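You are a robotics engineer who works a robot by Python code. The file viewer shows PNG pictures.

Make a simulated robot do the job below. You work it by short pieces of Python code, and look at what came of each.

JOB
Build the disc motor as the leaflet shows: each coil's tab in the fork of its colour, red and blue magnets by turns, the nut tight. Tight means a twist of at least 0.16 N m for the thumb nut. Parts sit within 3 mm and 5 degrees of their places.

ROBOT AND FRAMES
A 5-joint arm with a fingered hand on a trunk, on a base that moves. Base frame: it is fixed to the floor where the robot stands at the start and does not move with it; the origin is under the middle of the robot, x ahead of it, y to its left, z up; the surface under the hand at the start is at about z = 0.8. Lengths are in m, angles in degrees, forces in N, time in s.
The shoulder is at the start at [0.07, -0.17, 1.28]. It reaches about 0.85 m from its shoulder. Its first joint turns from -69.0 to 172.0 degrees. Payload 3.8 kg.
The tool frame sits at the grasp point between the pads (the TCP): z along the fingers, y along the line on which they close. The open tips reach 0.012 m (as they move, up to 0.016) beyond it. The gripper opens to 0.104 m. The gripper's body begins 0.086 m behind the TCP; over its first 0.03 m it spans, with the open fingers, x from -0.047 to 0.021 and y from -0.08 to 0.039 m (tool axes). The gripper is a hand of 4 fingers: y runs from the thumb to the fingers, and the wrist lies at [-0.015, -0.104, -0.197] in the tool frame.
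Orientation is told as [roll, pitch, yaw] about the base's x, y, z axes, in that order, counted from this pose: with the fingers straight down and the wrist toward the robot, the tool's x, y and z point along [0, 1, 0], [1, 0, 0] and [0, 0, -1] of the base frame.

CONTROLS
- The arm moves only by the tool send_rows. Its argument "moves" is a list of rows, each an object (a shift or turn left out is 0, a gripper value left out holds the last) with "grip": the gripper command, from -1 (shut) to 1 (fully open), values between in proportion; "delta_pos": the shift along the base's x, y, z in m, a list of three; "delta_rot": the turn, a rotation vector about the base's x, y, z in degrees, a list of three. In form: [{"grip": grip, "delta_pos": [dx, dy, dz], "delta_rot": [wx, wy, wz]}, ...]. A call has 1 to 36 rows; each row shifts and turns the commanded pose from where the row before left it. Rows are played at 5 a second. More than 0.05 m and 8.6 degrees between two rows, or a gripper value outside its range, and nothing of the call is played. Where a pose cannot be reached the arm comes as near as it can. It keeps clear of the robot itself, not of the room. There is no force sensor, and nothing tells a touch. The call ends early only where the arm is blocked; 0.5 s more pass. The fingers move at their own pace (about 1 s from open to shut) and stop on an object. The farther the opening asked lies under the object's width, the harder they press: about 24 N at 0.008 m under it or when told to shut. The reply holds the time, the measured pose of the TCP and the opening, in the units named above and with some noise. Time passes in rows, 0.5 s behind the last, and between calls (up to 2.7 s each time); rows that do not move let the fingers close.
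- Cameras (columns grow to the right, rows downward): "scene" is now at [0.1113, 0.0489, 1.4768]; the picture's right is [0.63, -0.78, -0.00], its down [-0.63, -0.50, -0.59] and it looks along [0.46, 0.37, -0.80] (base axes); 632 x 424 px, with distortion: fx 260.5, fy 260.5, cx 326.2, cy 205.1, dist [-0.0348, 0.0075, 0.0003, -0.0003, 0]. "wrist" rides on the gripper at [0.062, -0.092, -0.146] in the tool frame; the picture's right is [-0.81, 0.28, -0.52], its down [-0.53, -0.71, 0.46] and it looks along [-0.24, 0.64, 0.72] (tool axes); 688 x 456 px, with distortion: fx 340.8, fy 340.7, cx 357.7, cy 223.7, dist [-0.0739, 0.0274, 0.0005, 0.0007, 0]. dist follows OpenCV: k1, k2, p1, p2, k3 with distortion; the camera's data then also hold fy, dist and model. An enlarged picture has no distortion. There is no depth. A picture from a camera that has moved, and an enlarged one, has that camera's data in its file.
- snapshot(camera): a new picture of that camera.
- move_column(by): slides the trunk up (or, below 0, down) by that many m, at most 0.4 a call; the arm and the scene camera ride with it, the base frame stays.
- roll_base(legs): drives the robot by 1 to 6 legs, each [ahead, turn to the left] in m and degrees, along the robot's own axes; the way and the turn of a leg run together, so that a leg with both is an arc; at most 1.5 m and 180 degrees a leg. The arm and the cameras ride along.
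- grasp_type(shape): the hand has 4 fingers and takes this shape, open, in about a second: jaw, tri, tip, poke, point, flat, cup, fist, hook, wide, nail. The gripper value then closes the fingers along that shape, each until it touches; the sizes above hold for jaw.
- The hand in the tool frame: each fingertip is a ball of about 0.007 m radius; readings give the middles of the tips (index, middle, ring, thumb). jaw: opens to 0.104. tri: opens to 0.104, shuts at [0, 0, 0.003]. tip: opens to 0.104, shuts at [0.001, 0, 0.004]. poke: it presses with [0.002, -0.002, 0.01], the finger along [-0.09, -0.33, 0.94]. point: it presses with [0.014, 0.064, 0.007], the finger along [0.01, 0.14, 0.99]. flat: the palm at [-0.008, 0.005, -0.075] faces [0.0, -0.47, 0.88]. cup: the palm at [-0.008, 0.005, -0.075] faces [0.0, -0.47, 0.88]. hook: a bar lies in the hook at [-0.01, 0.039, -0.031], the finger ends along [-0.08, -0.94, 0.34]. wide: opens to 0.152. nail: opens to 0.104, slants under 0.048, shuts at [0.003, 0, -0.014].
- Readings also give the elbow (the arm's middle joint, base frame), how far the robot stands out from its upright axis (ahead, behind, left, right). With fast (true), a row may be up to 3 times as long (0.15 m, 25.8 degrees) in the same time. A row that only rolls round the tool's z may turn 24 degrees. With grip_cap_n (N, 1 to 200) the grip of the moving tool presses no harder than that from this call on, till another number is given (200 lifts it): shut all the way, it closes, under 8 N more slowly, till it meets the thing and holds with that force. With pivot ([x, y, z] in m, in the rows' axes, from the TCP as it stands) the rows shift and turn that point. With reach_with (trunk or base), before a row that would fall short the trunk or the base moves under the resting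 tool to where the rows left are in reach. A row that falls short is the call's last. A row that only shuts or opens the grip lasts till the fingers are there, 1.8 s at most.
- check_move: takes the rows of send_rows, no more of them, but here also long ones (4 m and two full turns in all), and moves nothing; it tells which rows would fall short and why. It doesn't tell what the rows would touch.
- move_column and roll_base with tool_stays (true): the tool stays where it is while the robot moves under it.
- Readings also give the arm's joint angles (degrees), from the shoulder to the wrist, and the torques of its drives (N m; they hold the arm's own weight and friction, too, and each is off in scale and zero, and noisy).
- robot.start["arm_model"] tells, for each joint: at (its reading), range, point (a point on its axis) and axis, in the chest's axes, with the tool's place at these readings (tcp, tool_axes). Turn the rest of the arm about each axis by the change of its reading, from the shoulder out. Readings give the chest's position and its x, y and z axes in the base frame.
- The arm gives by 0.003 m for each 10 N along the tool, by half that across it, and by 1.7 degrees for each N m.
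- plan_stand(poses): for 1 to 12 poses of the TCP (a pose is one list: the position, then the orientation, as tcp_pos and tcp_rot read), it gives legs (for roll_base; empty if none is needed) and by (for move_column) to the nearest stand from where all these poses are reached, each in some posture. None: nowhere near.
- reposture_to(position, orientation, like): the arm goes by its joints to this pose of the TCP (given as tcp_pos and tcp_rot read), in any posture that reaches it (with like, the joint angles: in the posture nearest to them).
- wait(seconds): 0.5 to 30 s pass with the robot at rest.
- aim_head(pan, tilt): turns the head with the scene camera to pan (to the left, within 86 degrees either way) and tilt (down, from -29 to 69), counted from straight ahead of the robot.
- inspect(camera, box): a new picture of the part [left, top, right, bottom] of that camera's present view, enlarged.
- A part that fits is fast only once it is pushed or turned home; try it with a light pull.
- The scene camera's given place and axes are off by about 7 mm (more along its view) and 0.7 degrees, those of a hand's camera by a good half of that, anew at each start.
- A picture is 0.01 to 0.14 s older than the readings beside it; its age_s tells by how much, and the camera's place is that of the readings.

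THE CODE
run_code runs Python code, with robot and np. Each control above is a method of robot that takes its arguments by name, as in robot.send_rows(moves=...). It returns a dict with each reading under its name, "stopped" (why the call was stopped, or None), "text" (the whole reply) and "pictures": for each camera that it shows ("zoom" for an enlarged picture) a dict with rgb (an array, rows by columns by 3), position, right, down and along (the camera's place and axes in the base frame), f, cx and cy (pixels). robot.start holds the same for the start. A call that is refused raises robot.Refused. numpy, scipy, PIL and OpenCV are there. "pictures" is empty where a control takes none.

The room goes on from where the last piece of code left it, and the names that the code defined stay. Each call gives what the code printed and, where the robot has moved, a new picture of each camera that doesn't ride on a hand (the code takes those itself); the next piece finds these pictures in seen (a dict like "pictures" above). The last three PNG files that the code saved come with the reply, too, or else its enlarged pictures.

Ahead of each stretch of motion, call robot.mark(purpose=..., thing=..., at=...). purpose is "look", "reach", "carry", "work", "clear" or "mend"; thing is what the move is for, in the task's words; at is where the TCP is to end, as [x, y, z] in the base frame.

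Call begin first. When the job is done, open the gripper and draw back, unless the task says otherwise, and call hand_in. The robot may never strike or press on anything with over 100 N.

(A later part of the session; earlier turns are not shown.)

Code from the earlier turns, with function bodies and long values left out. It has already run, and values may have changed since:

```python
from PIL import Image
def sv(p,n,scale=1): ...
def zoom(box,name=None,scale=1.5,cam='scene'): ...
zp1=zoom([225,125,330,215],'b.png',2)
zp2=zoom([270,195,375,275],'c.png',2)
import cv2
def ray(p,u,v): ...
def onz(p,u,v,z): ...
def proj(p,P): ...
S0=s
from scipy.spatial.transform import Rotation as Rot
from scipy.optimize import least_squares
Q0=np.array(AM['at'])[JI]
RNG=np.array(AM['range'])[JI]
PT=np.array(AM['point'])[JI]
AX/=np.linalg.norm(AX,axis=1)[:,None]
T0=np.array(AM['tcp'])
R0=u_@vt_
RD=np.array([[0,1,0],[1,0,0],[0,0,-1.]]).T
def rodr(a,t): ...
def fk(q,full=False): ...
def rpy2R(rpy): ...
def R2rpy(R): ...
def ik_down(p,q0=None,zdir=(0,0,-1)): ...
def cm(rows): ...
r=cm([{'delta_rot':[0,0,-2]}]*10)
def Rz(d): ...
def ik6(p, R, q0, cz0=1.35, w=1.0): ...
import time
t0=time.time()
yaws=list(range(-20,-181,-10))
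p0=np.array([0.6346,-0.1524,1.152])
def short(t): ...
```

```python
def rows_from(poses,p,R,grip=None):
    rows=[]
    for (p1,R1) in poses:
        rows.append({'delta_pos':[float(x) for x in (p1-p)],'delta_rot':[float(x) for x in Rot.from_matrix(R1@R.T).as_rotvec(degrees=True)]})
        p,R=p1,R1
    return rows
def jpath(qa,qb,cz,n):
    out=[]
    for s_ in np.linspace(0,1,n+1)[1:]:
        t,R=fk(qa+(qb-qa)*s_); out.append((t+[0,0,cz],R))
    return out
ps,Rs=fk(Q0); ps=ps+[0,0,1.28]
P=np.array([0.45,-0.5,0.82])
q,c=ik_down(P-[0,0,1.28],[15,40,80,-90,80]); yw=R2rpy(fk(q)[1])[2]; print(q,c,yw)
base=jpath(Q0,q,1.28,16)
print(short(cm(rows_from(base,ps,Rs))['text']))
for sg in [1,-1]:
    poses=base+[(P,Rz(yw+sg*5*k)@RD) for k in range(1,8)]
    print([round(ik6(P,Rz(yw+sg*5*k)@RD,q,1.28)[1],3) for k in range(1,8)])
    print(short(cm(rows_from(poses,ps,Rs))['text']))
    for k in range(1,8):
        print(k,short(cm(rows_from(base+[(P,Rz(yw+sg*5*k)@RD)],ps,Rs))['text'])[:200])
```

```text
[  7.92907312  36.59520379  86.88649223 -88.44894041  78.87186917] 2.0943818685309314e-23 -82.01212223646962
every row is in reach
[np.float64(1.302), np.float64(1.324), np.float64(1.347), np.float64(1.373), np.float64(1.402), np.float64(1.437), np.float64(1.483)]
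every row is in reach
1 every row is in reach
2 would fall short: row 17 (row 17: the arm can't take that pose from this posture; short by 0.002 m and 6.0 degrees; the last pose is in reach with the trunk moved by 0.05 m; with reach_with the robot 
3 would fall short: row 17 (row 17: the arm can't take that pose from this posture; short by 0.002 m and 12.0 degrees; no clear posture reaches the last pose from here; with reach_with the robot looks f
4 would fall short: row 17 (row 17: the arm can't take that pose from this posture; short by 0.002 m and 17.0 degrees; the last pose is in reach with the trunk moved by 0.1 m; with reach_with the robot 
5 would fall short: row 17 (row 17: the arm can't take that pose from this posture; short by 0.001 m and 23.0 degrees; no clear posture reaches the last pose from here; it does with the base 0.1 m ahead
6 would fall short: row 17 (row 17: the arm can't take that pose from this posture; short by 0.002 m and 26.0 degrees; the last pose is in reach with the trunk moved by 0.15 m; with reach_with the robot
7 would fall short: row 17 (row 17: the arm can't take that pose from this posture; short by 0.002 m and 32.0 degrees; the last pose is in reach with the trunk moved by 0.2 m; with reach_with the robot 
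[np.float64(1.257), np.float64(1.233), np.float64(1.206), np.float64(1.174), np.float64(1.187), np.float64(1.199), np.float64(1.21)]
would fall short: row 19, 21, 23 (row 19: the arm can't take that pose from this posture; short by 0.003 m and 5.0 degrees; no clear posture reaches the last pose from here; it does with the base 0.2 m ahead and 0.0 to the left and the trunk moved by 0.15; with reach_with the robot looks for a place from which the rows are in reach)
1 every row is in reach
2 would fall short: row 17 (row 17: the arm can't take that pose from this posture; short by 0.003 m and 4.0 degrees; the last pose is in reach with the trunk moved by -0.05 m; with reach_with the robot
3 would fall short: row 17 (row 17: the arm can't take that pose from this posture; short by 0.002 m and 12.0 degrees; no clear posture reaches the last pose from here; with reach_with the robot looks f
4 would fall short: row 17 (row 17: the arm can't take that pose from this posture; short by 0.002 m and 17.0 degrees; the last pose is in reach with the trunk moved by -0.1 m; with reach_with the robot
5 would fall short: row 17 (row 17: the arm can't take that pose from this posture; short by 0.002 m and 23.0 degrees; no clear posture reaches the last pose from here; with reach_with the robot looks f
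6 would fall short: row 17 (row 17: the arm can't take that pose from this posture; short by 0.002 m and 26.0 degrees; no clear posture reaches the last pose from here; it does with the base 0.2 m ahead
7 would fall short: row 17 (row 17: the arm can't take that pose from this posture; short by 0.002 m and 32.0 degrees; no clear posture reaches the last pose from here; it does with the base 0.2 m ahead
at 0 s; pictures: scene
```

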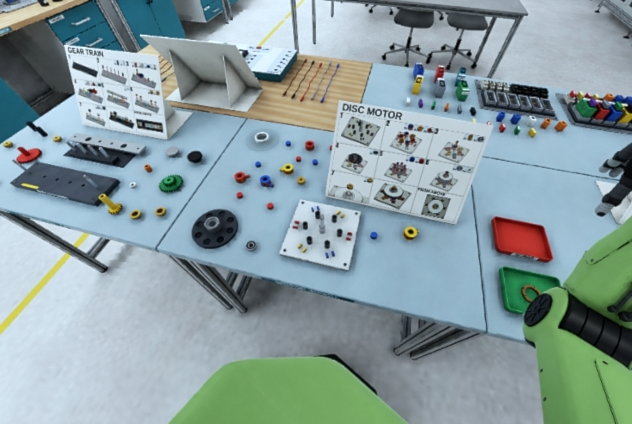

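```python
a=onz(S0,157,250,0.8);b=onz(S0,485,333,0.8)
TH=np.degrees(np.arctan2(*(a-b)[[1,0]]))-90; print(TH)
def toT(p): return (Rz(-TH)@np.asarray(p,float).T).T
def frT(p): return (Rz(TH)@np.asarray(p,float).T).T
za=zoom([140,225,290,330],'a.png',2); zb=zoom([330,285,510,405],'b.png',2)
for n,(u,v,z) in dict(footL=(243,311,0),footL2=(238,308,0),footR=(396,353,0),footR2=(413,358,0),base1=(235,359,0.3),base2=(325,356,0.3),base3=(400,415,0.3),base4=(172,420,0.3)).items():
    print(n,onz(S0,u,v,z).round(3),toT(onz(S0,u,v,z)).round(3))
print(toT(a),toT(b))
for nm,pose in dict(cover=[0.597,0.767,0.82,0,0,TH],plate=[0.416,0.308,0.85,0,0,TH]).items():
    print(robot.plan_stand(poses=[pose])['text'])
```

```text
24.52706945796743
footL [0.118 0.636 0.   ] [0.371 0.53  0.   ]
footL2 [0.111 0.67  0.   ] [0.379 0.563 0.   ]
footR [ 0.462 -0.118  0.   ] [ 0.371 -0.299  0.   ]
footR2 [ 0.495 -0.196  0.   ] [ 0.369 -0.384  0.   ]
base1 [-0.026  0.401  0.3  ] [0.143 0.375 0.3  ]
base2 [0.206 0.131 0.3  ] [0.242 0.034 0.3  ]
base3 [ 0.227 -0.196  0.3  ] [ 0.125 -0.272  0.3  ]
base4 [-0.294  0.426  0.3  ] [-0.09  0.51  0.3 ]
[0.32893876 0.55702193 0.8       ] [ 0.32893876 -0.34314028  0.8       ]
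legs: [[0.0, -78.7], [-0.3824, 0.0], [0.0, 138.7]]
by: -0.2
legs: [[0.0, -90.0], [-0.3, 0.0], [0.0, 105.0]]
by: 0.1
at 0 s; pictures: scene, a.png, b.png
```

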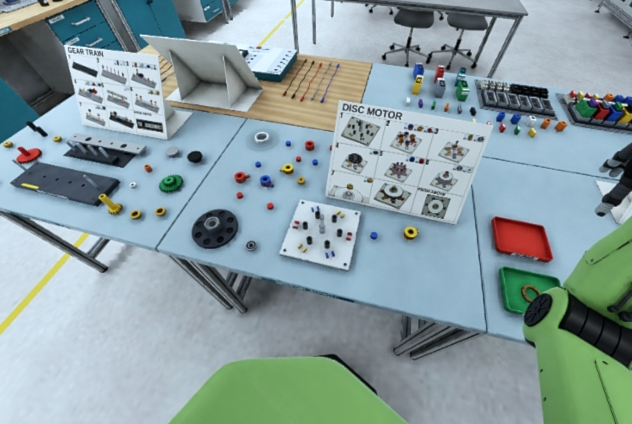

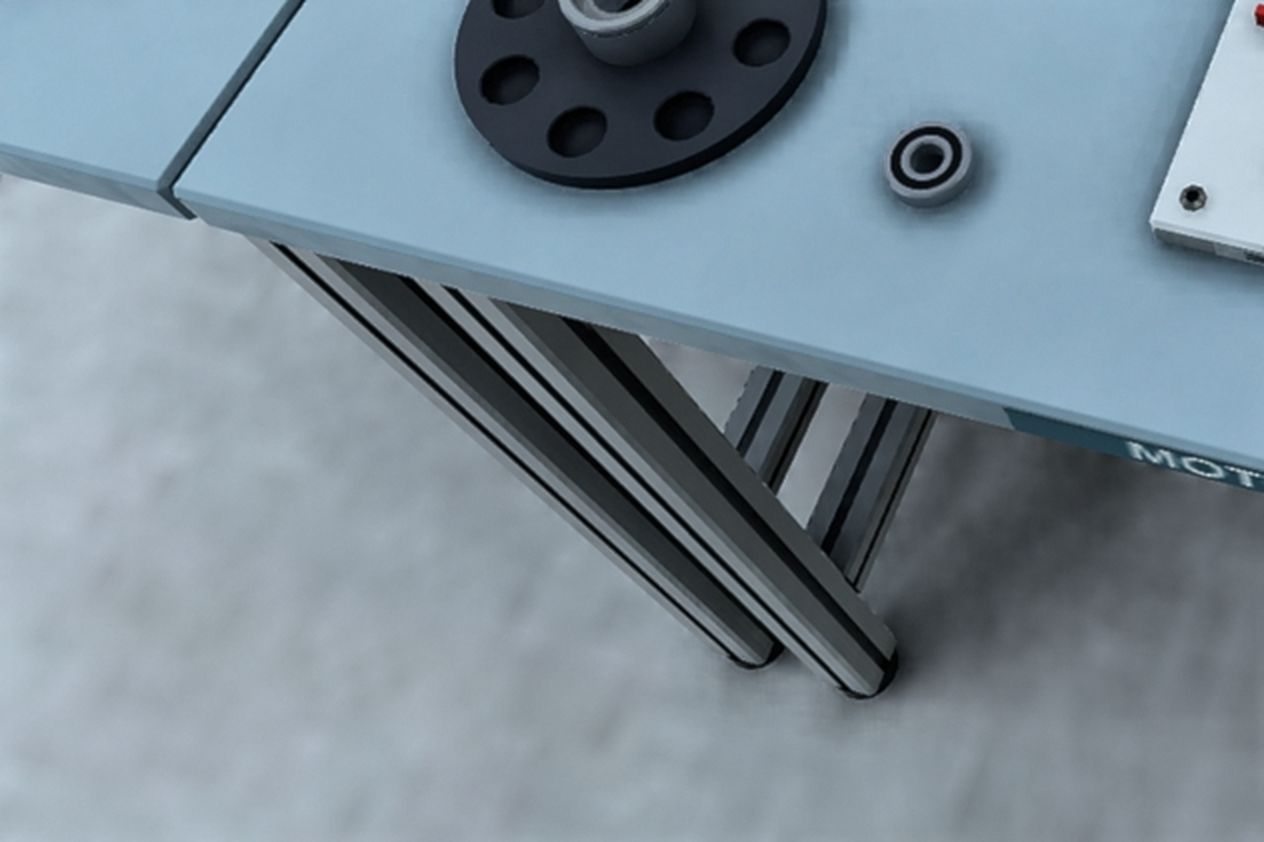

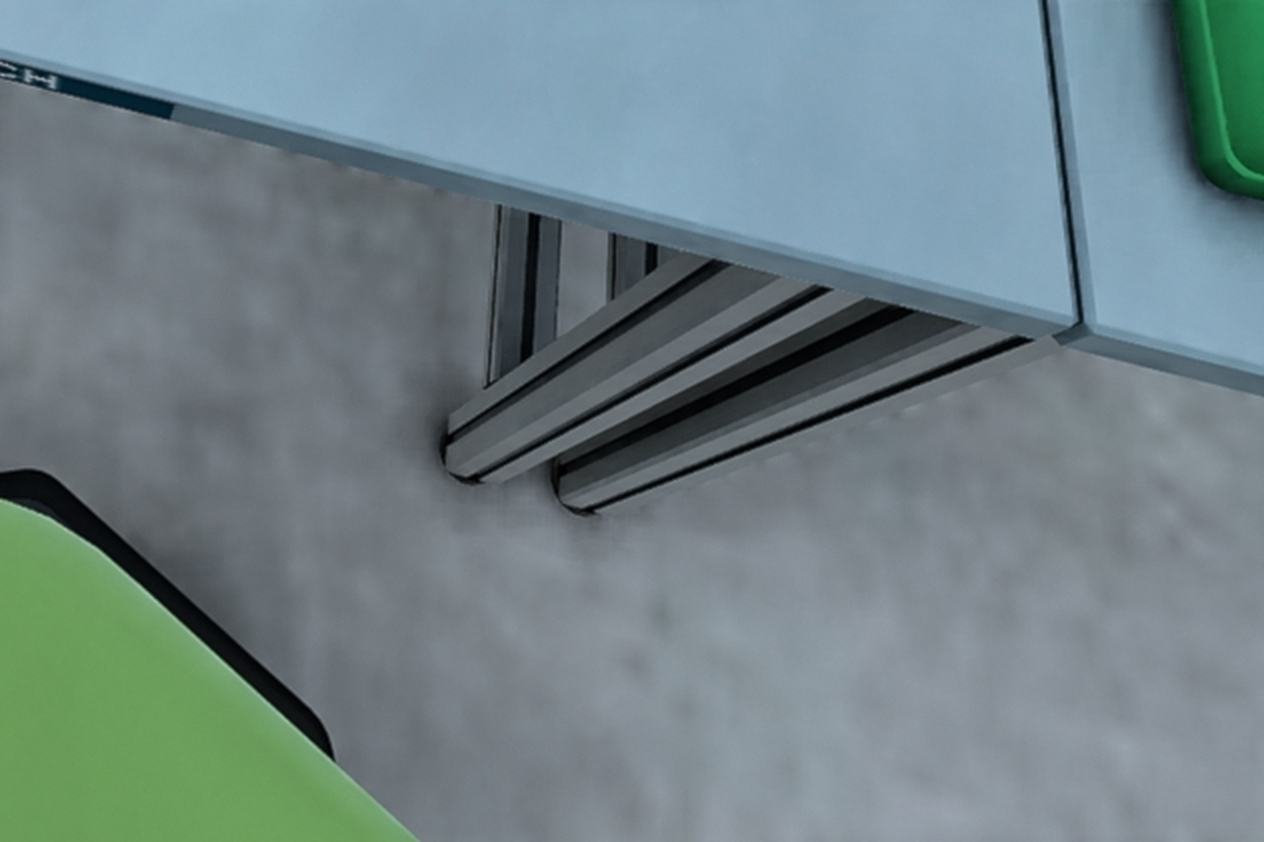

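```python
def zp(z,u,v,h,sc=2): return toT(onz(z,(u+0.5)/sc-0.5,(v+0.5)/sc-0.5,0.8+h))
for z_ in [1.0,1.05,1.08,1.1,1.15]:
    print(z_,toT(onz(S0,339,100,z_)).round(3),toT(onz(S0,492,125,z_)).round(3))
L=dict(red1=(281,474,.022),blue1=(518,507,.022),yel1=(733,399,.022),red2=(934,178,.022),mb1=(453,362,.012),mb2=(734,169,.012),mb3=(986,344,.012),mr1=(281,650,.012),mr2=(567,750,.012),mr3=(830,313,.012),mr4=(1143,210,.012),nut=(854,513,.014),cover=(487,109,.016))
for n,(u,v,h) in L.items(): print(n,zp(zp1,u,v,h).round(3))
for n,(u,v,h) in dict(red1=(368,470,.01),blue1=(590,570,.01),yel1=(660,412,.01)).items():
    d=zp(zp1,u,v,h)-zp(zp1,*L[n]); print(n,'tab',np.degrees(np.arctan2(d[1],d[0])).round(0),np.linalg.norm(d[:2]).round(3))
for n,(u,v,h) in dict(p0=(580,188,.03),p1=(756,225,.03),p2=(812,376,.03),p3=(681,497,.03),p4=(493,455,.03),p5=(448,298,.03),c0=(400,47,.01),c1=(1032,174,.01),c2=(910,787,.01),c3=(178,610,.01),top=(627,210,.085)).items(): print(n,zp(zp2,u,v,h).round(3))
for z_ in [0.1,0.2,0.3]:
    print(z_,[onz(zb,u/2,v/2,z_).round(3) for u,v in [(0,470),(45,470),(325,720),(333,755)]])
```

```text
1.0 [0.887 0.148 1.   ] [ 0.875 -0.326  1.   ]
1.05 [0.807 0.133 1.05 ] [ 0.796 -0.292  1.05 ]
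1.08 [0.759 0.123 1.08 ] [ 0.749 -0.271  1.08 ]
1.1 [0.726 0.117 1.1  ] [ 0.717 -0.258  1.1  ]
1.15 [0.646 0.101 1.15 ] [ 0.638 -0.224  1.15 ]
red1 [0.64  0.435 0.822]
blue1 [0.646 0.345 0.822]
yel1 [0.717 0.287 0.822]
red2 [0.856 0.249 0.822]
mb1 [0.718 0.403 0.812]
mb2 [0.852 0.335 0.812]
mb3 [0.778 0.205 0.812]
mr1 [0.57  0.405 0.812]
mr2 [0.554 0.291 0.812]
mr3 [0.78  0.27  0.812]
mr4 [0.869 0.164 0.812]
nut [0.68  0.228 0.814]
cover [0.859 0.446 0.816]
red1 tab -50.0 0.03
blue1 tab -112.0 0.033
yel1 tab 95.0 0.03
p0 [0.55  0.134 0.83 ]
p1 [0.55  0.082 0.83 ]
p2 [0.505 0.055 0.83 ]
p3 [0.46  0.081 0.83 ]
p4 [0.46  0.133 0.83 ]
p5 [0.505 0.16  0.83 ]
c0 [0.6   0.206 0.81 ]
c1 [0.601 0.009 0.81 ]
c2 [0.404 0.007 0.81 ]
c3 [0.405 0.206 0.81 ]
top [0.51  0.108 0.885]
0.1 [array([0.239, 0.138, 0.1  ]), array([0.258, 0.114, 0.1  ]), array([ 0.26 , -0.111,  0.1  ]), array([ 0.248, -0.125,  0.1  ])]
0.2 [array([0.23 , 0.131, 0.2  ]), array([0.248, 0.109, 0.2  ]), array([ 0.249, -0.1  ,  0.2  ]), array([ 0.238, -0.112,  0.2  ])]
0.3 [array([0.22 , 0.125, 0.3  ]), array([0.237, 0.104, 0.3  ]), array([ 0.238, -0.088,  0.3  ]), array([ 0.228, -0.1  ,  0.3  ])]
at 0 s; pictures: none, as the robot has not moved
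```

```python
# vectorised FK
def fkv(Q):
    Q=np.atleast_2d(Q); n=len(Q); R=np.tile(np.eye(3),(n,1,1)); t=np.zeros((n,3)); pts=[]
    for i in range(5):
        pts.append(R@PT[i]+t)
        a=AX[i];K=np.array([[0,-a[2],a[1]],[a[2],0,-a[0]],[-a[1],a[0],0]]);th=np.radians(Q[:,i]-Q0[i])[:,None,None]
        Ri=np.eye(3)+np.sin(th)*K+(1-np.cos(th))*(K@K); ti=PT[i]-Ri@PT[i]
        t=np.einsum('nij,nj->ni',R,ti)+t; R=R@Ri
    return R@T0+t,R@R0,pts
# all upright poses: choose q1,q2,q4 ; solve q6,q7 so that tool z is down
g=np.array(np.meshgrid(np.arange(-40,110,1.5),np.arange(-22,75,1.0),np.arange(6,142,2.))).reshape(3,-1).T
def upright(g):
    Q=np.c_[g,np.full(len(g),Q0[3]),np.full(len(g),Q0[4])]
    t,R,_=fkv(Q); Rl=R@R0.T   # forearm rotation
    d=np.einsum('nji,j->ni',Rl,np.array([0,0,-1.]))  # wanted z in forearm frame
    n_=AX[3];a=AX[4]; z0=R0[:,2]
    # R6(t6) R7(t7) z0 = d : n.(R7 z0) = n.d
    zpar=a*(a@z0); zper=z0-zpar; zc=np.cross(a,zper)
    A=n_@zper;B=n_@zc;C=d@n_-n_@zpar; r=np.hypot(A,B); ph=np.arctan2(B,A); out=[]
    for sg in (1,-1):
        ok=np.abs(C/r)<=1; t7=ph+sg*np.arccos(np.clip(C/r,-1,1)); t7=(t7+np.pi)%(2*np.pi)-np.pi
        v=zpar+np.cos(t7)[:,None]*zper+np.sin(t7)[:,None]*zc
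        vp=v-np.outer(v@n_,n_);dp=d-np.outer(d@n_,n_)
        t6=np.arctan2(np.cross(vp,dp)@n_,(vp*dp).sum(1))
        q6=(Q0[3]+np.degrees(t6)+180)%360-180;q7=Q0[4]+np.degrees(t7)
        ok&=(np.abs(q6)<=112)&(np.abs(q7)<=168)
        out.append(np.c_[g,q6,q7][ok])
    return np.vstack(out)
QU=upright(g); tU,RU,pU=fkv(QU); print(len(QU),np.abs(RU[:,2,2]+1).max())
yawU=np.degrees(np.arctan2(RU[:,1,1],RU[:,0,1])); czU=0.815-tU[:,2]; elU=pU[2][:,2]+czU
ok=(czU<1.485)&(czU>1.0)
print('      ',''.join('%10.2f'%y for y in np.arange(0.2,-0.81,-0.1)))
for x in np.arange(0.0,0.81,0.05):
    row=[]
    for y in np.arange(0.2,-0.81,-0.1):
        m=ok&(elU>0.88)&(np.abs(tU[:,0]-x)<0.008)&(np.abs(tU[:,1]-y)<0.008)&(np.abs(QU[:,4])<125)
        row.append('%5.0f:%-4.0f'%(yawU[m].min(),yawU[m].max()) if m.any() else '     .    ')
    print('%5.2f '%x,''.join(row))
print('      ',''.join('%10.2f'%y for y in np.arange(0.2,-0.81,-0.1)))
for x in np.arange(0.0,0.81,0.05):
    row=[]
    for y in np.arange(0.2,-0.81,-0.1):
        m=ok&(elU>0.88)&(np.abs(tU[:,0]-x)<0.008)&(np.abs(tU[:,1]-y)<0.008)&(np.abs(QU[:,4])<125)
        row.append('%5.2f:%-4.2f'%(czU[m].min(),czU[m].max()) if m.any() else '     .    ')
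    print('%5.2f '%x,''.join(row))
```

```text
472497 6.661338147750939e-16
             0.20      0.10      0.00     -0.10     -0.20     -0.30     -0.40     -0.50     -0.60     -0.70     -0.80
 0.00       .         .         .         .         .         .         .         .      -39:-22   -78:-41      .    
 0.05       .         .         .         .         .         .         .         .     -102:-25   -68:-60      .    
 0.10       .         .         .         .         .         .         .         .      -98:-28      .         .    
 0.15       .         .         .         .         .         .         .     -116:-19   -94:-34      .     -170:-168
 0.20       .         .        9:11      3:4      -3:-2     -9:-8   -109:-15  -122:-23   -97:-59      .     -162:-153
 0.25       .         .       12:14      4:5      -4:-3    -13:-10  -115:-19  -127:-31  -146:-69      .     -148:-133
 0.30       .         .       16:18      5:11     -9:-4    -35:-14   -94:-26  -132:-43  -152:-73  -176:180  -137:-115
 0.35       .         .       17:22      6:15    -12:-4    -45:-16   -74:-29  -137:-47  -156:-65  -158:-92  -119:-101
 0.40       .         .       19:27      6:14    -12:-5    -41:-17   -75:-31  -144:-47  -162:-64  -126:-86  -103:-84 
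 0.45       .       33:36     19:33      6:14    -12:-5    -37:-18   -68:-31   -96:-46  -114:-62  -108:-80   -79:-65 
 0.50       .       32:37     20:37      6:12    -10:-5    -34:-18   -62:-31   -87:-44   -98:-60   -93:-73      .    
 0.55       .       32:38     18:34      6:11     -9:-5    -32:-18   -54:-31   -74:-44   -82:-58   -75:-62      .    
 0.60       .       32:38     18:31      6:12    -10:-5    -29:-17   -47:-30   -63:-42   -68:-54      .         .    
 0.65       .       30:38     18:27      7:10     -8:-5    -25:-16   -42:-29   -53:-41   -54:-41      .         .    
 0.70       .       28:35     17:23      6:8      -8:-5    -23:-16   -36:-28   -43:-36      .         .         .    
 0.75       .       21:26     16:20      6:8      -6:-4    -19:-16   -29:-24      .         .         .         .    
 0.80       .         .         .        4:5      -5:-3       .         .         .         .         .         .    
             0.20      0.10      0.00     -0.10     -0.20     -0.30     -0.40     -0.50     -0.60     -0.70     -0.80
 0.00       .         .         .         .         .         .         .         .     1.44:1.48 1.38:1.44     .    
 0.05       .         .         .         .         .         .         .         .     1.45:1.48 1.41:1.42     .    
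 0.10       .         .         .         .         .         .         .         .     1.44:1.48     .         .    
 0.15       .         .         .         .         .         .         .     1.40:1.48 1.42:1.48     .     1.06:1.10
 0.20       .         .     1.46:1.48 1.46:1.48 1.46:1.48 1.46:1.48 1.27:1.48 1.38:1.48 1.47:1.48     .     1.09:1.16
 0.25       .         .     1.45:1.48 1.36:1.48 1.36:1.48 1.39:1.48 1.26:1.48 1.36:1.48 1.45:1.48     .     1.00:1.20
 0.30       .         .     1.42:1.48 1.25:1.48 1.25:1.48 1.23:1.48 1.25:1.48 1.37:1.48 1.40:1.48 1.13:1.41 1.01:1.22
 0.35       .         .     1.38:1.48 1.21:1.48 1.21:1.48 1.18:1.48 1.23:1.48 1.33:1.48 1.34:1.48 1.11:1.39 1.01:1.21
 0.40       .         .     1.32:1.48 1.22:1.48 1.22:1.48 1.19:1.48 1.19:1.48 1.25:1.48 1.21:1.47 1.00:1.35 1.00:1.17
 0.45       .     1.46:1.48 1.23:1.48 1.22:1.48 1.22:1.48 1.19:1.48 1.16:1.48 1.21:1.48 1.12:1.44 1.00:1.31 1.00:1.06
 0.50       .     1.41:1.48 1.18:1.48 1.21:1.48 1.22:1.48 1.19:1.48 1.15:1.48 1.11:1.47 1.02:1.39 1.00:1.25     .    
 0.55       .     1.35:1.45 1.17:1.48 1.20:1.48 1.20:1.48 1.18:1.48 1.14:1.47 1.08:1.43 1.01:1.33 1.00:1.18     .    
 0.60       .     1.28:1.41 1.15:1.45 1.17:1.47 1.18:1.48 1.15:1.46 1.12:1.43 1.06:1.37 1.00:1.27     .         .    
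 0.65       .     1.16:1.34 1.10:1.40 1.13:1.42 1.14:1.43 1.12:1.41 1.08:1.37 1.01:1.30 1.00:1.15     .         .    
 0.70       .     1.00:1.26 1.04:1.33 1.07:1.36 1.09:1.36 1.05:1.35 1.00:1.29 1.00:1.20     .         .         .    
 0.75       .     1.00:1.08 1.00:1.23 1.00:1.27 1.00:1.27 1.00:1.25 1.00:1.18     .         .         .         .    
 0.80       .         .         .     1.00:1.09 1.00:1.11     .         .         .         .         .         .
at 0 s; pictures: none, as the robot has not moved
```

```python
zy=zoom([360,200,465,270],None)
Image.fromarray(zy['rgb'][130:290,220:400]).resize((900,800),Image.LANCZOS).save('a.png')
zw=zoom([0,270,114,346],'b.png',1.5,'wrist')
print({k:v for k,v in zw.items() if k!='rgb'},zw['rgb'].shape)
print({k:v for k,v in zy.items() if k!='rgb'},zy['rgb'].shape)
Image.fromarray(zp1['rgb'][160:320,100:420]).resize((1280,640),Image.LANCZOS).save('c.png')
r=robot.snapshot(camera='wrist'); print(r.keys(), r['text'])
```

```text
{'position': array([ 0.5426, -0.092 ,  1.2999]), 'right': array([ 0.2784, -0.8116,  0.5136]), 'down': array([-0.7121, -0.5332, -0.4566]), 'along': array([ 0.6445, -0.2386, -0.7264]), 'f': 1878.1, 'cx': 2078.9, 'cy': -260.3, 'age_s': 0.091} (452, 688, 3)
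{'position': array([0.1113, 0.0489, 1.4768]), 'right': array([ 6.252e-01, -7.805e-01, -1.000e-04]), 'down': array([-0.628 , -0.5029, -0.5939]), 'along': array([ 0.4634,  0.3714, -0.8045]), 'f': 1544.2, 'cx': -200.7, 'cy': 31.5, 'age_s': 0.078} (421, 632, 3)
dict_keys(['stopped', 'text', 'taken', 'pictures']) taken
at 0 s; pictures: a.png, b.png, c.png
```

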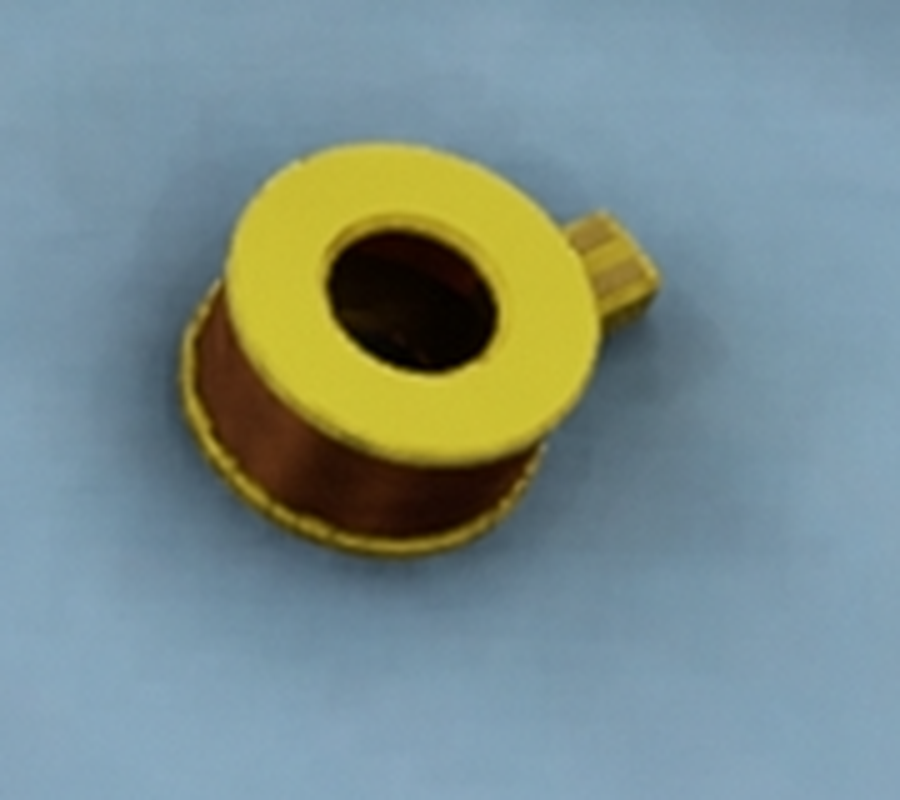

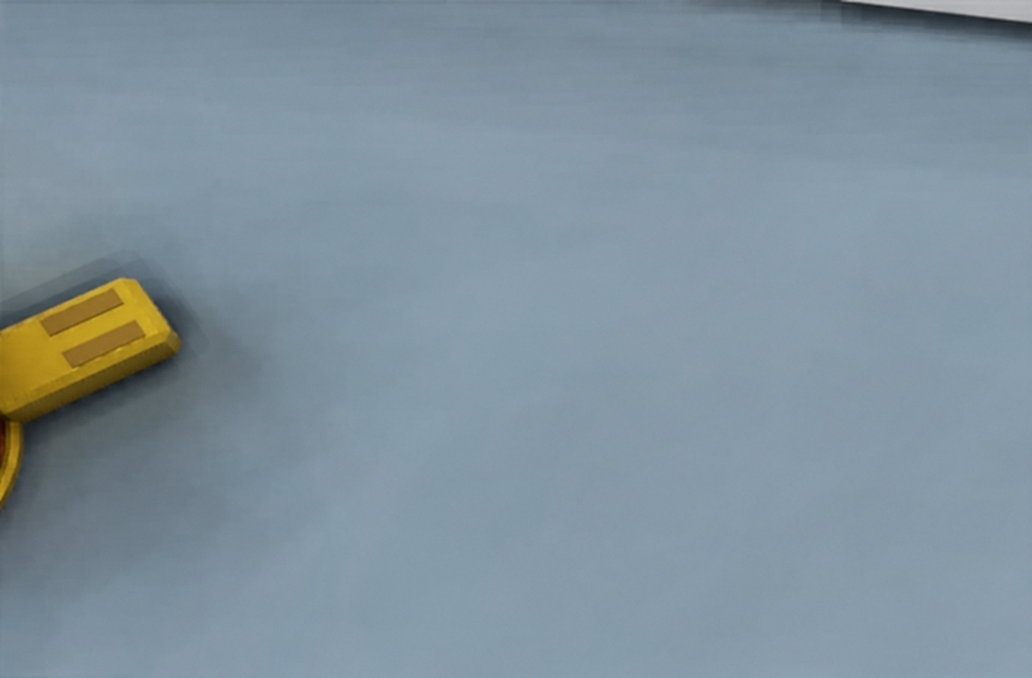

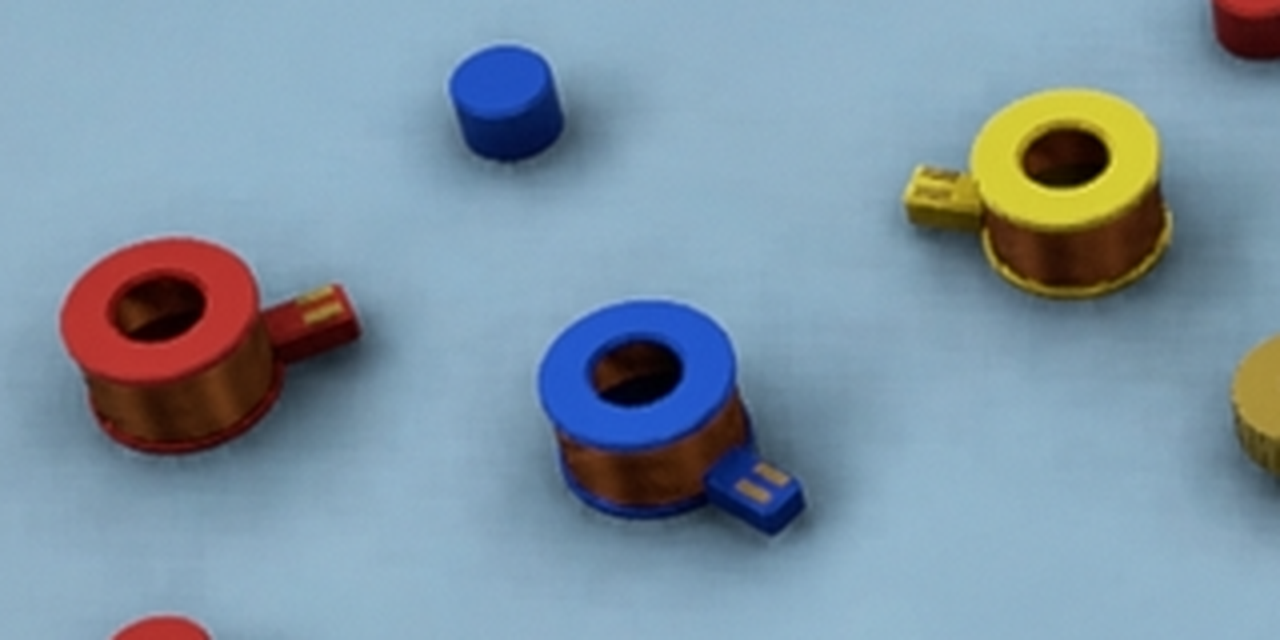

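```python
from scipy.ndimage import map_coordinates, gaussian_filter
def circ(c,r,a):
    a=np.radians(a); return np.c_[c[0]+r*np.cos(a),c[1]+r*np.sin(a),np.full(len(a),c[2])]
def smooth(p,sg=0.7):
    if '_sm' not in p: p['_sm']=np.stack([gaussian_filter(p['rgb'][...,k].astype(float),sg) for k in range(3)],-1)
    return p['_sm']
def edges(p,uv,nrm,k,sigma=None):
    im=smooth(p); t=np.arange(-k-1,k+1.01,0.25)
    X=uv[:,None,0]+nrm[:,None,0]*t; Y=uv[:,None,1]+nrm[:,None,1]*t
    pr=np.stack([map_coordinates(im[...,c],[Y,X],order=1,mode='nearest') for c in range(3)],-1)
    gr=np.linalg.norm(pr[:,6:]-pr[:,:-6],axis=2); tt=t[3:-3]
    gw=gr*np.exp(-0.5*(tt/(sigma or k*1.2))**2)
    i=np.clip(gw.argmax(1),1,len(tt)-2); ar=np.arange(len(i))
    # centroid of the peak
    off=np.zeros(len(i))
    for j in ar:
        lo=max(0,i[j]-5);hi=min(len(tt),i[j]+6);w=np.clip(gr[j,lo:hi]-0.6*gr[j,i[j]],0,None); off[j]=(w@tt[lo:hi])/(w.sum()+1e-9)
    st=gr[ar,i]
    H,W=im.shape[:2]; ins=(uv[:,0]>k)&(uv[:,0]<W-1-k)&(uv[:,1]>k)&(uv[:,1]<H-1-k)
    return off,st*ins
def fitmodel(pics,model,x0,ks=(8,4,2.5,2),minst=10,prior=None,fs=0.5):
    # model(x,pic)-> (points Nx3, neighbour points Nx3 along the edge)
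    if isinstance(pics,dict): pics=[pics]
    x=np.array(x0,float)
    for k in ks:
        data=[]
        for p in pics:
            A,B=model(x,p); uv=np.atleast_2d(proj(p,A)); tg=np.atleast_2d(proj(p,B))-uv; tg/=np.linalg.norm(tg,axis=1)[:,None]+1e-12
            nr=np.c_[-tg[:,1],tg[:,0]]; off,st=edges(p,uv,nr,k); m=st>minst
            data.append((p,uv+nr*off[:,None],nr,m))
        def res(x):
            o=[((np.atleast_2d(proj(p,model(x,p)[0]))-e)*nr).sum(1)[m] for p,e,nr,m in data]
            if prior is not None: o.append(prior(x))
            return np.concatenate(o)
        r=least_squares(res,x,loss='cauchy',f_scale=max(fs,k/4),x_scale=1e-3,diff_step=None); x=r.x
    rr=res(x)
    return x,dict(med=round(float(np.median(np.abs(rr))),2),n=len(rr),inl=round(float((np.abs(rr)<1).mean()),2))
def cmodel(c,r,a): return circ(c,r,a),circ(c,r,a+0.5)
def cat(*ms): return np.vstack([m[0] for m in ms]),np.vstack([m[1] for m in ms])
def lmodel(a,b,n=10,lo=0.1,hi=0.9):
    a=np.array(a);b=np.array(b);s_=np.linspace(lo,hi,n)[:,None]; return a+(b-a)*s_,a+(b-a)*(s_+0.01)
AA=np.arange(0,360,6.)
def facing(p,c,half=70,st=6): 
    d=np.array(p['position'])-c; return np.degrees(np.arctan2(d[1],d[0]))+np.arange(-half,half+0.1,st)
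def overlay(p,pts,name,scale=2,box=None,col=(255,0,255),rad=1):
    im=p['rgb']; x0=y0=0
    uv=np.atleast_2d(proj(p,pts))
    if box=='auto':
        m=25;x0=int(max(0,uv[:,0].min()-m));y0=int(max(0,uv[:,1].min()-m));x1=int(min(im.shape[1],uv[:,0].max()+m));y1=int(min(im.shape[0],uv[:,1].max()+m)); im=im[y0:y1,x0:x1]
        scale=min(1000/im.shape[1],800/im.shape[0])
    im=cv2.resize(np.ascontiguousarray(im),None,fx=scale,fy=scale,interpolation=cv2.INTER_CUBIC)
    for u,v in uv: cv2.circle(im,(int(round(((u-x0+0.5)*scale-0.5)*16)),int(round(((v-y0+0.5)*scale-0.5)*16))),int(rad*16),col,-1,cv2.LINE_AA,4)
    if name: Image.fromarray(im).save(name)
    return im
def coilm(x,p):
    c=np.array([x[0],x[1],0.8]); h=x[2]
    return cat(cmodel(c+[0,0,h],x[3],facing(p,c,100)+180),cmodel(c+[0,0,h],x[4],facing(p,c,60)),cmodel(c,x[3],facing(p,c,70)))
c0=onz(zy,220+412/5,130+298/5,0.82)
x,info=fitmodel(zy,coilm,[c0[0],c0[1],0.02,0.016,0.0075]); print(x.round(4),toT([x[0],x[1],0]).round(4),info)
overlay(zy,coilm(x,zy)[0],'a.png',box='auto',rad=2)
a_=onz(zw,45/1.5,335/1.5,0.808);b_=onz(zw,123/1.5,300/1.5,0.808);d=toT(b_-a_);print('tab',np.degrees(np.arctan2(d[1],d[0])),toT(a_),toT(b_))
a_=onz(zw,20/1.5,420/1.5,0.80);b_=onz(zw,180/1.5,350/1.5,0.80);d=toT(b_-a_);print('tab',np.degrees(np.arctan2(d[1],d[0])),toT(a_),toT(b_))
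def platem(x,p):
    c=np.array([x[0],x[1],0.8]);th=x[2]*1000;zt=x[3];hp=x[4];Rr=x[5];rp=x[6];hw=x[7]; ms=[]
    for k in range(6):
        cc=c+Rz(th+30+60*k)@[Rr,0,0]
        ms+= [cmodel(cc+[0,0,hp],rp,facing(p,cc,80,10)+180),cmodel(cc+[0,0,zt],rp,facing(p,cc,80,10))]
    co=[c+Rz(th)@[sx*hw,sy*hw,zt] for sx,sy in [(1,1),(1,-1),(-1,-1),(-1,1)]]
    for k in range(4): ms.append(lmodel(co[k],co[(k+1)%4],15))
    ms.append(lmodel(co[2]-[0,0,zt],co[3]-[0,0,zt],15))
    return cat(*ms)
pc=frT([0.503,0.107,0.8])
xp,info=fitmodel(zp2,platem,[pc[0],pc[1],TH/1000,0.01,0.028,0.052,0.007,0.099]); print(xp.round(4),xp[2]*1000,toT([xp[0],xp[1],0]),info)
overlay(zp2,platem(xp,zp2)[0],'b.png')
```

```text
[0.5713 0.0992 0.0168 0.0178 0.0086] [ 0.5609 -0.147   0.    ] {'med': 0.09, 'n': 79, 'inl': 0.97}
tab -49.199385932868374 [ 0.57969675 -0.16946608  0.808     ] [ 0.58449633 -0.17502633  0.808     ]
tab -51.012742687251546 [ 0.5711355  -0.16837053  0.8       ] [ 0.58062039 -0.18008873  0.8       ]
[0.417  0.3093 0.0247 0.0011 0.0244 0.0525 0.0078 0.1011] 24.65084767573268 [0.50781987 0.10829069 0.        ] {'med': 0.17, 'n': 279, 'inl': 0.94}
at 0 s; pictures: a.png, b.png
```

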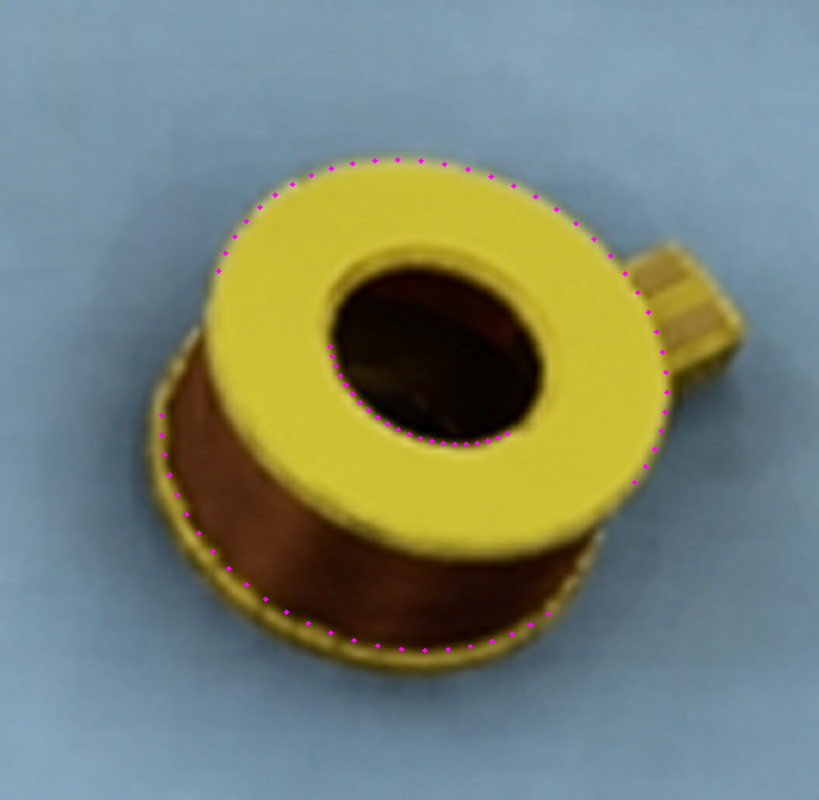

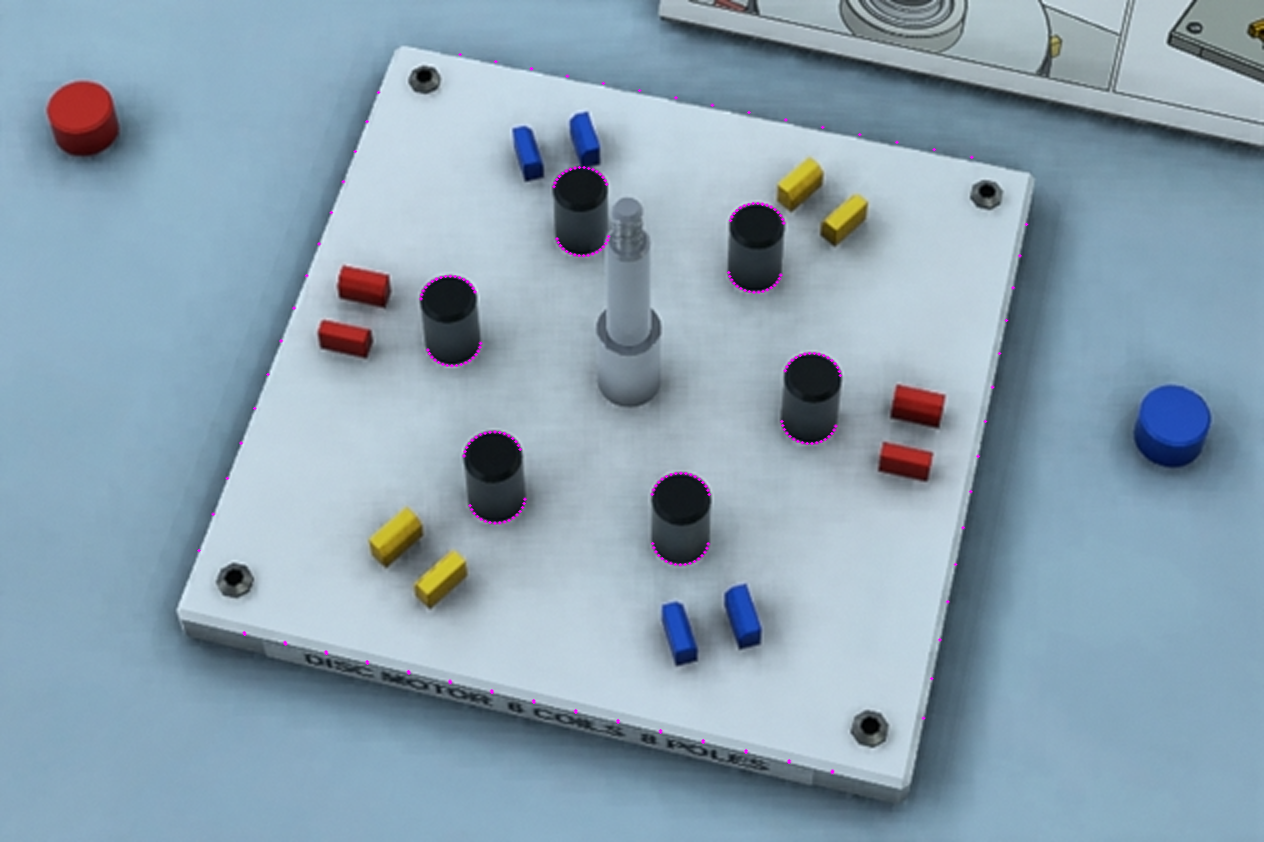

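```python
LOG=[]
def rec(r):
    global ST
    if 'tcp_pos' in r:
        ST=r; LOG.append({k:r[k] for k in ['clock','tcp_pos','tcp_rot','joint angles','chest position','chest axes','robot x, y, heading','gripper_width','fingertips','joint torques','head pan, tilt','shape'] if k in r})
    return r
rec(robot.start)
robot.mark(purpose='reach',thing='yellow coil',at=[0.571,0.099,0.813])
r=rec(robot.grasp_type(shape='tri')); print(r['text'])
w=robot.snapshot(camera='wrist')['pictures']['wrist']; sv(w,'w.png',1.5)
```

```text
clock: 0.9
tcp_pos: [0.6346, -0.1525, 1.1521]
tcp_rot: [0.3, 0.0, 0.1]
gripper_width: 0.102
shape: tri
fingertips: [[0.0088, 0.0581, 0.0043], [-0.009, 0.0592, 0.0038], [-0.0254, -0.0079, -0.0502], [0.0003, -0.0581, 0.0023]]
joint angles: [56.2, -0.3, 0.0, 95.2, 0.0, -114.4, 0.1]
joint torques: [16.67, 0.44, -0.16, 4.08, -0.01, 0.75, 0.05]
elbow: [0.3684, -0.1685, 1.1143]
trunk travel left (down, up): [-0.732, 0.208]
robot x, y, heading: [0.0022, -0.0011, -0.1]
stands out: [0.711, 0.272, 0.309, 0.309]
chest position: [-0.0001, -0.0003, 1.28]
chest axes: [[1.0, 0.0, -0.0001], [0.0, 1.0, 0.0001], [0.0001, -0.0001, 1.0]]
head pan, tilt: [38.7, 53.6]
at 1 s; pictures: scene, w.png
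```

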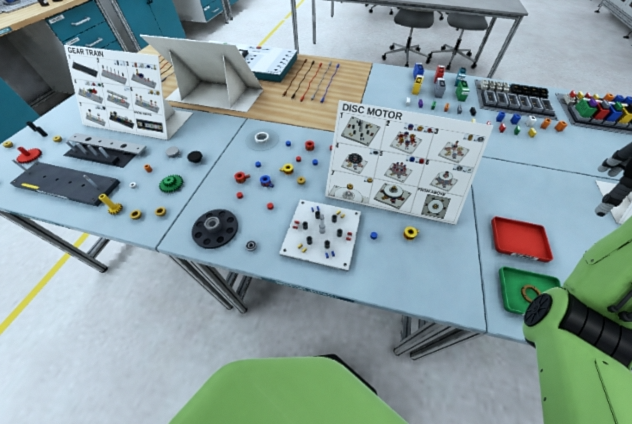

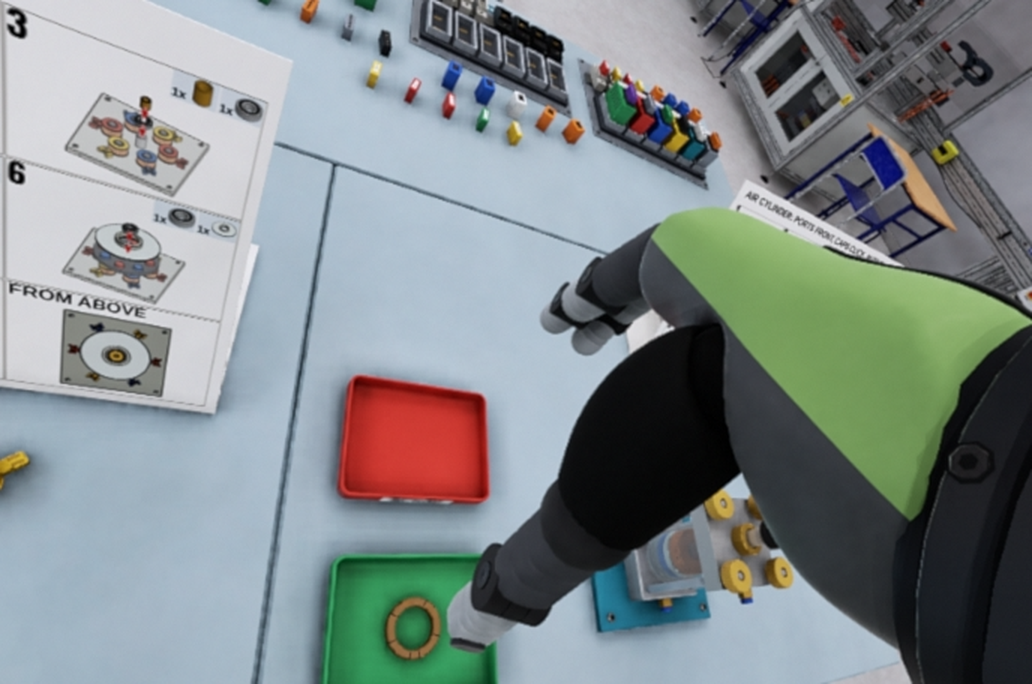

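```python
def yawof(R): return np.degrees(np.arctan2(R[1,1],R[0,1]))
def tiltof(R): return np.degrees(np.arccos(np.clip(-R[2,2],-1,1)))
def wrap(a): return (a+180)%360-180
from scipy.spatial import cKDTree
okU=(np.abs(QU[:,4])<125)&(QU[:,2]>10)
_QU=QU[okU];_tU=tU[okU];_yU=yawU[okU]; tree=cKDTree(_tU)
def newton_down(p,q):
    q=np.array(q,float)
    for it in range(25):
        Q=np.vstack([q,q+np.eye(5)*1e-3]); t,R,_=fkv(Q); F=np.c_[t-p,R[:,0,2]*0.3,R[:,1,2]*0.3]
        if np.abs(F[0]).max()<1e-7: return q if ((q>RNG[:,0]+1)&(q<RNG[:,1]-1)).all() else None
        J=(F[1:]-F[0]).T/1e-3
        d=np.linalg.lstsq(J,-F[0],rcond=None)[0]; q=q+d*min(1,8/np.abs(d).max())
    return None
def sols_down(p):
    idx=tree.query_ball_point(p,0.015); out=[]
    if not idx: return out
    idx=np.array(idx); o=idx[np.argsort(_yU[idx])]
    for i in {o[0],o[-1],o[len(o)//2]}:
        q=newton_down(p,_QU[i])
        if q is not None and all(np.abs(q-x).max()>0.5 for x in out): out.append(q)
    return sorted(out,key=lambda q:abs(q[4]))
def tolocal(PTf,C,h,cz):  # all in table frame
    return Rz(-h)@(np.array(PTf)-[C[0],C[1],cz])
def scan(P,C,hs,czs):
    print('    ',''.join('%6d'%h for h in hs))
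    for cz in czs:
        row=[]
        for h in hs:
            s_=sols_down(tolocal(P,C,h,cz))
            row.append('%6.0f'%(yawof(fk(s_[0])[1])+h) if s_ else '     .')
        print('%4.2f'%cz,''.join(row))
PLC=np.array([0.505,0.1077,0.812])
PEG=[PLC+Rz(30-60*k)@[0.052,0,0] for k in range(6)]
hs=range(-25,106,5); czs=[1.2,1.28,1.35,1.42]
for n,P in dict(yel2=[0.561,-0.147,0.817],p1=PEG[1]+[0,0,.017],yel1=[0.717,0.287,.817],p4=PEG[4]+[0,0,.017],red1=[0.64,0.435,.817],p2=PEG[2]+[0,0,.017],blue1=[0.646,0.345,.817],p3=PEG[3]+[0,0,.017]).items():
    print(n); scan(P,(0,0),hs,czs)
```

```text
yel2
        -25   -20   -15   -10    -5     0     5    10    15    20    25    30    35    40    45    50    55    60    65    70    75    80    85    90    95   100   105
1.20      .     .    15    10     6     1    -3    -8   -14   -21   -31   -46     .     .     .     .     .     .     .     .     .     .     .     .     .     .     .
1.28      .    15    11     8     5     1    -2    -6   -10   -14   -20   -29   -46     .     .     .     .     .     .     .     .     .     .     .     .     .     .
1.35      .    11     8     6     4     1    -1    -4    -6    -9   -12   -16   -22   -36     .     .     .     .     .     .     .     .     .     .     .     .     .
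1.42      9     8     6     4     3     1    -1    -2    -4    -5    -6    -8    -9    -9    -8     3    27   -24     .     .     .     .    70     .     .     .     .
p1
        -25   -20   -15   -10    -5     0     5    10    15    20    25    30    35    40    45    50    55    60    65    70    75    80    85    90    95   100   105
1.20      .     .     .     .     .     .    43    38    33    29    24    19    14     8    -0   -11     .     .     .     .     .     .     .     .     .     .     .
1.28      .     .     .     .     .     .    38    35    31    28    24    21    17    13     8     1    -9   -38     .     .     .     .     .     .     .     .     .
1.35      .     .     .     .     .    37    35    32    29    27    24    22    19    17    14    11     8     1     .     .     .     .     .     .     .     .     .
1.42      .     .     .     .     .    33    31    29    28    26    24    23    22    20    19    18    18    18    20    29    51    -6     .     .     .     .     .
yel1
        -25   -20   -15   -10    -5     0     5    10    15    20    25    30    35    40    45    50    55    60    65    70    75    80    85    90    95   100   105
1.20      .     .     .     .     .     .     .     .     .     .     .    35    32    29    24    19    13     6    -3   -15   -32   -53   -70   -76     .     .     .
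1.28      .     .     .     .     .     .     .     .     .     .     .     .     .    30    26    22    17    11     4    -6   -20   -39   -54   -59     .     .     .
1.35      .     .     .     .     .     .     .     .     .     .     .     .     .     .     .     .    21    17    11     4    -6   -19   -32     .     .     .     .
1.42      .     .     .     .     .     .     .     .     .     .     .     .     .     .     .     .     .     .     .     .     .     .     .     .     .     .     .
p4
        -25   -20   -15   -10    -5     0     5    10    15    20    25    30    35    40    45    50    55    60    65    70    75    80    85    90    95   100   105
1.20      .     .     .     .     .     .     .     .     .    49    44    39    35    31    26    21    14     5     .     .     .     .     .     .     .     .     .
1.28      .     .     .     .     .     .     .     .    48    44    41    38    35    32    30    27    24    22    18     9    20     .     .     .     .     .     .
1.35      .     .     .     .     .     .     .     .    43    41    39    37    35    34    32    31    31    32    34    45   -47   -21    -6     .     .     .     .
1.42      .     .     .     .     .     .     .    41    39    38    37    36    35    35    34    34    35    37    40    45    55     .     .     .     .     .     .
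red1
        -25   -20   -15   -10    -5     0     5    10    15    20    25    30    35    40    45    50    55    60    65    70    75    80    85    90    95   100   105
1.20      .     .     .     .     .     .     .     .     .     .     .     .     .     .    46    43    39    34    29    22    14     4   -11   -30   -50   -61   -63
1.28      .     .     .     .     .     .     .     .     .     .     .     .     .     .     .     .    40    36    32    27    20    11    -0   -17   -35   -45     .
1.35      .     .     .     .     .     .     .     .     .     .     .     .     .     .     .     .     .     .     .    31    26    20    12     1   -14   -23     .
1.42      .     .     .     .     .     .     .     .     .     .     .     .     .     .     .     .     .     .     .     .     .     .     .     .     .     .     .
p2
        -25   -20   -15   -10    -5     0     5    10    15    20    25    30    35    40    45    50    55    60    65    70    75    80    85    90    95   100   105
1.20      .     .     .     .     .     .     .    37    32    28    23    18    13     7    -0   -11     .     .     .     .     .     .     .     .     .     .     .
1.28      .     .     .     .     .     .    37    33    30    27    23    20    17    14    10     5    -3   -31     .     .     .     .     .     .     .     .     .
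1.35      .     .     .     .     .     .    33    30    28    26    24    22    20    18    17    16    16    20   -46    -9     .     .     .     .     .     .     .
1.42      .     .     .     .     .    31    29    28    26    25    24    23    22    22    22    23    24    29    37   -50   -32   -22     .     .     .     .     .
blue1
        -25   -20   -15   -10    -5     0     5    10    15    20    25    30    35    40    45    50    55    60    65    70    75    80    85    90    95   100   105
1.20      .     .     .     .     .     .     .     .     .     .    48    46    44    40    37    32    27    21    13     3   -10   -32   -72     .     .     .     .
1.28      .     .     .     .     .     .     .     .     .     .     .     .    43    40    37    34    29    24    18    11    -0   -17   -49   -71     .     .     .
1.35      .     .     .     .     .     .     .     .     .     .     .     .     .     .    38    35    32    28    24    18    11    -0   -20   -47     .     .     .
1.42      .     .     .     .     .     .     .     .     .     .     .     .     .     .     .     .     .     .     .    25    21    15     6    -8   -22     .     .
p3
        -25   -20   -15   -10    -5     0     5    10    15    20    25    30    35    40    45    50    55    60    65    70    75    80    85    90    95   100   105
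1.20      .     .     .     .     .     .     .     .    43    38    33    29    24    20    15     9    -1     .     .     .     .     .     .     .     .     .     .
1.28      .     .     .     .     .     .     .    42    38    35    32    29    27    24    22    20    18    17     .     7     .     .     .     .     .     .     .
1.35      .     .     .     .     .     .     .    37    34    32    31    29    28    27    27    27    28    33     .   -52   -29     .     .     .     .     .     .
1.42      .     .     .     .     .     .    34    33    32    31    30    29    29    29    30    31    33    37    44     .     .     .     .     .     .     .     .
at 1 s; pictures: none, as the robot has not moved
```

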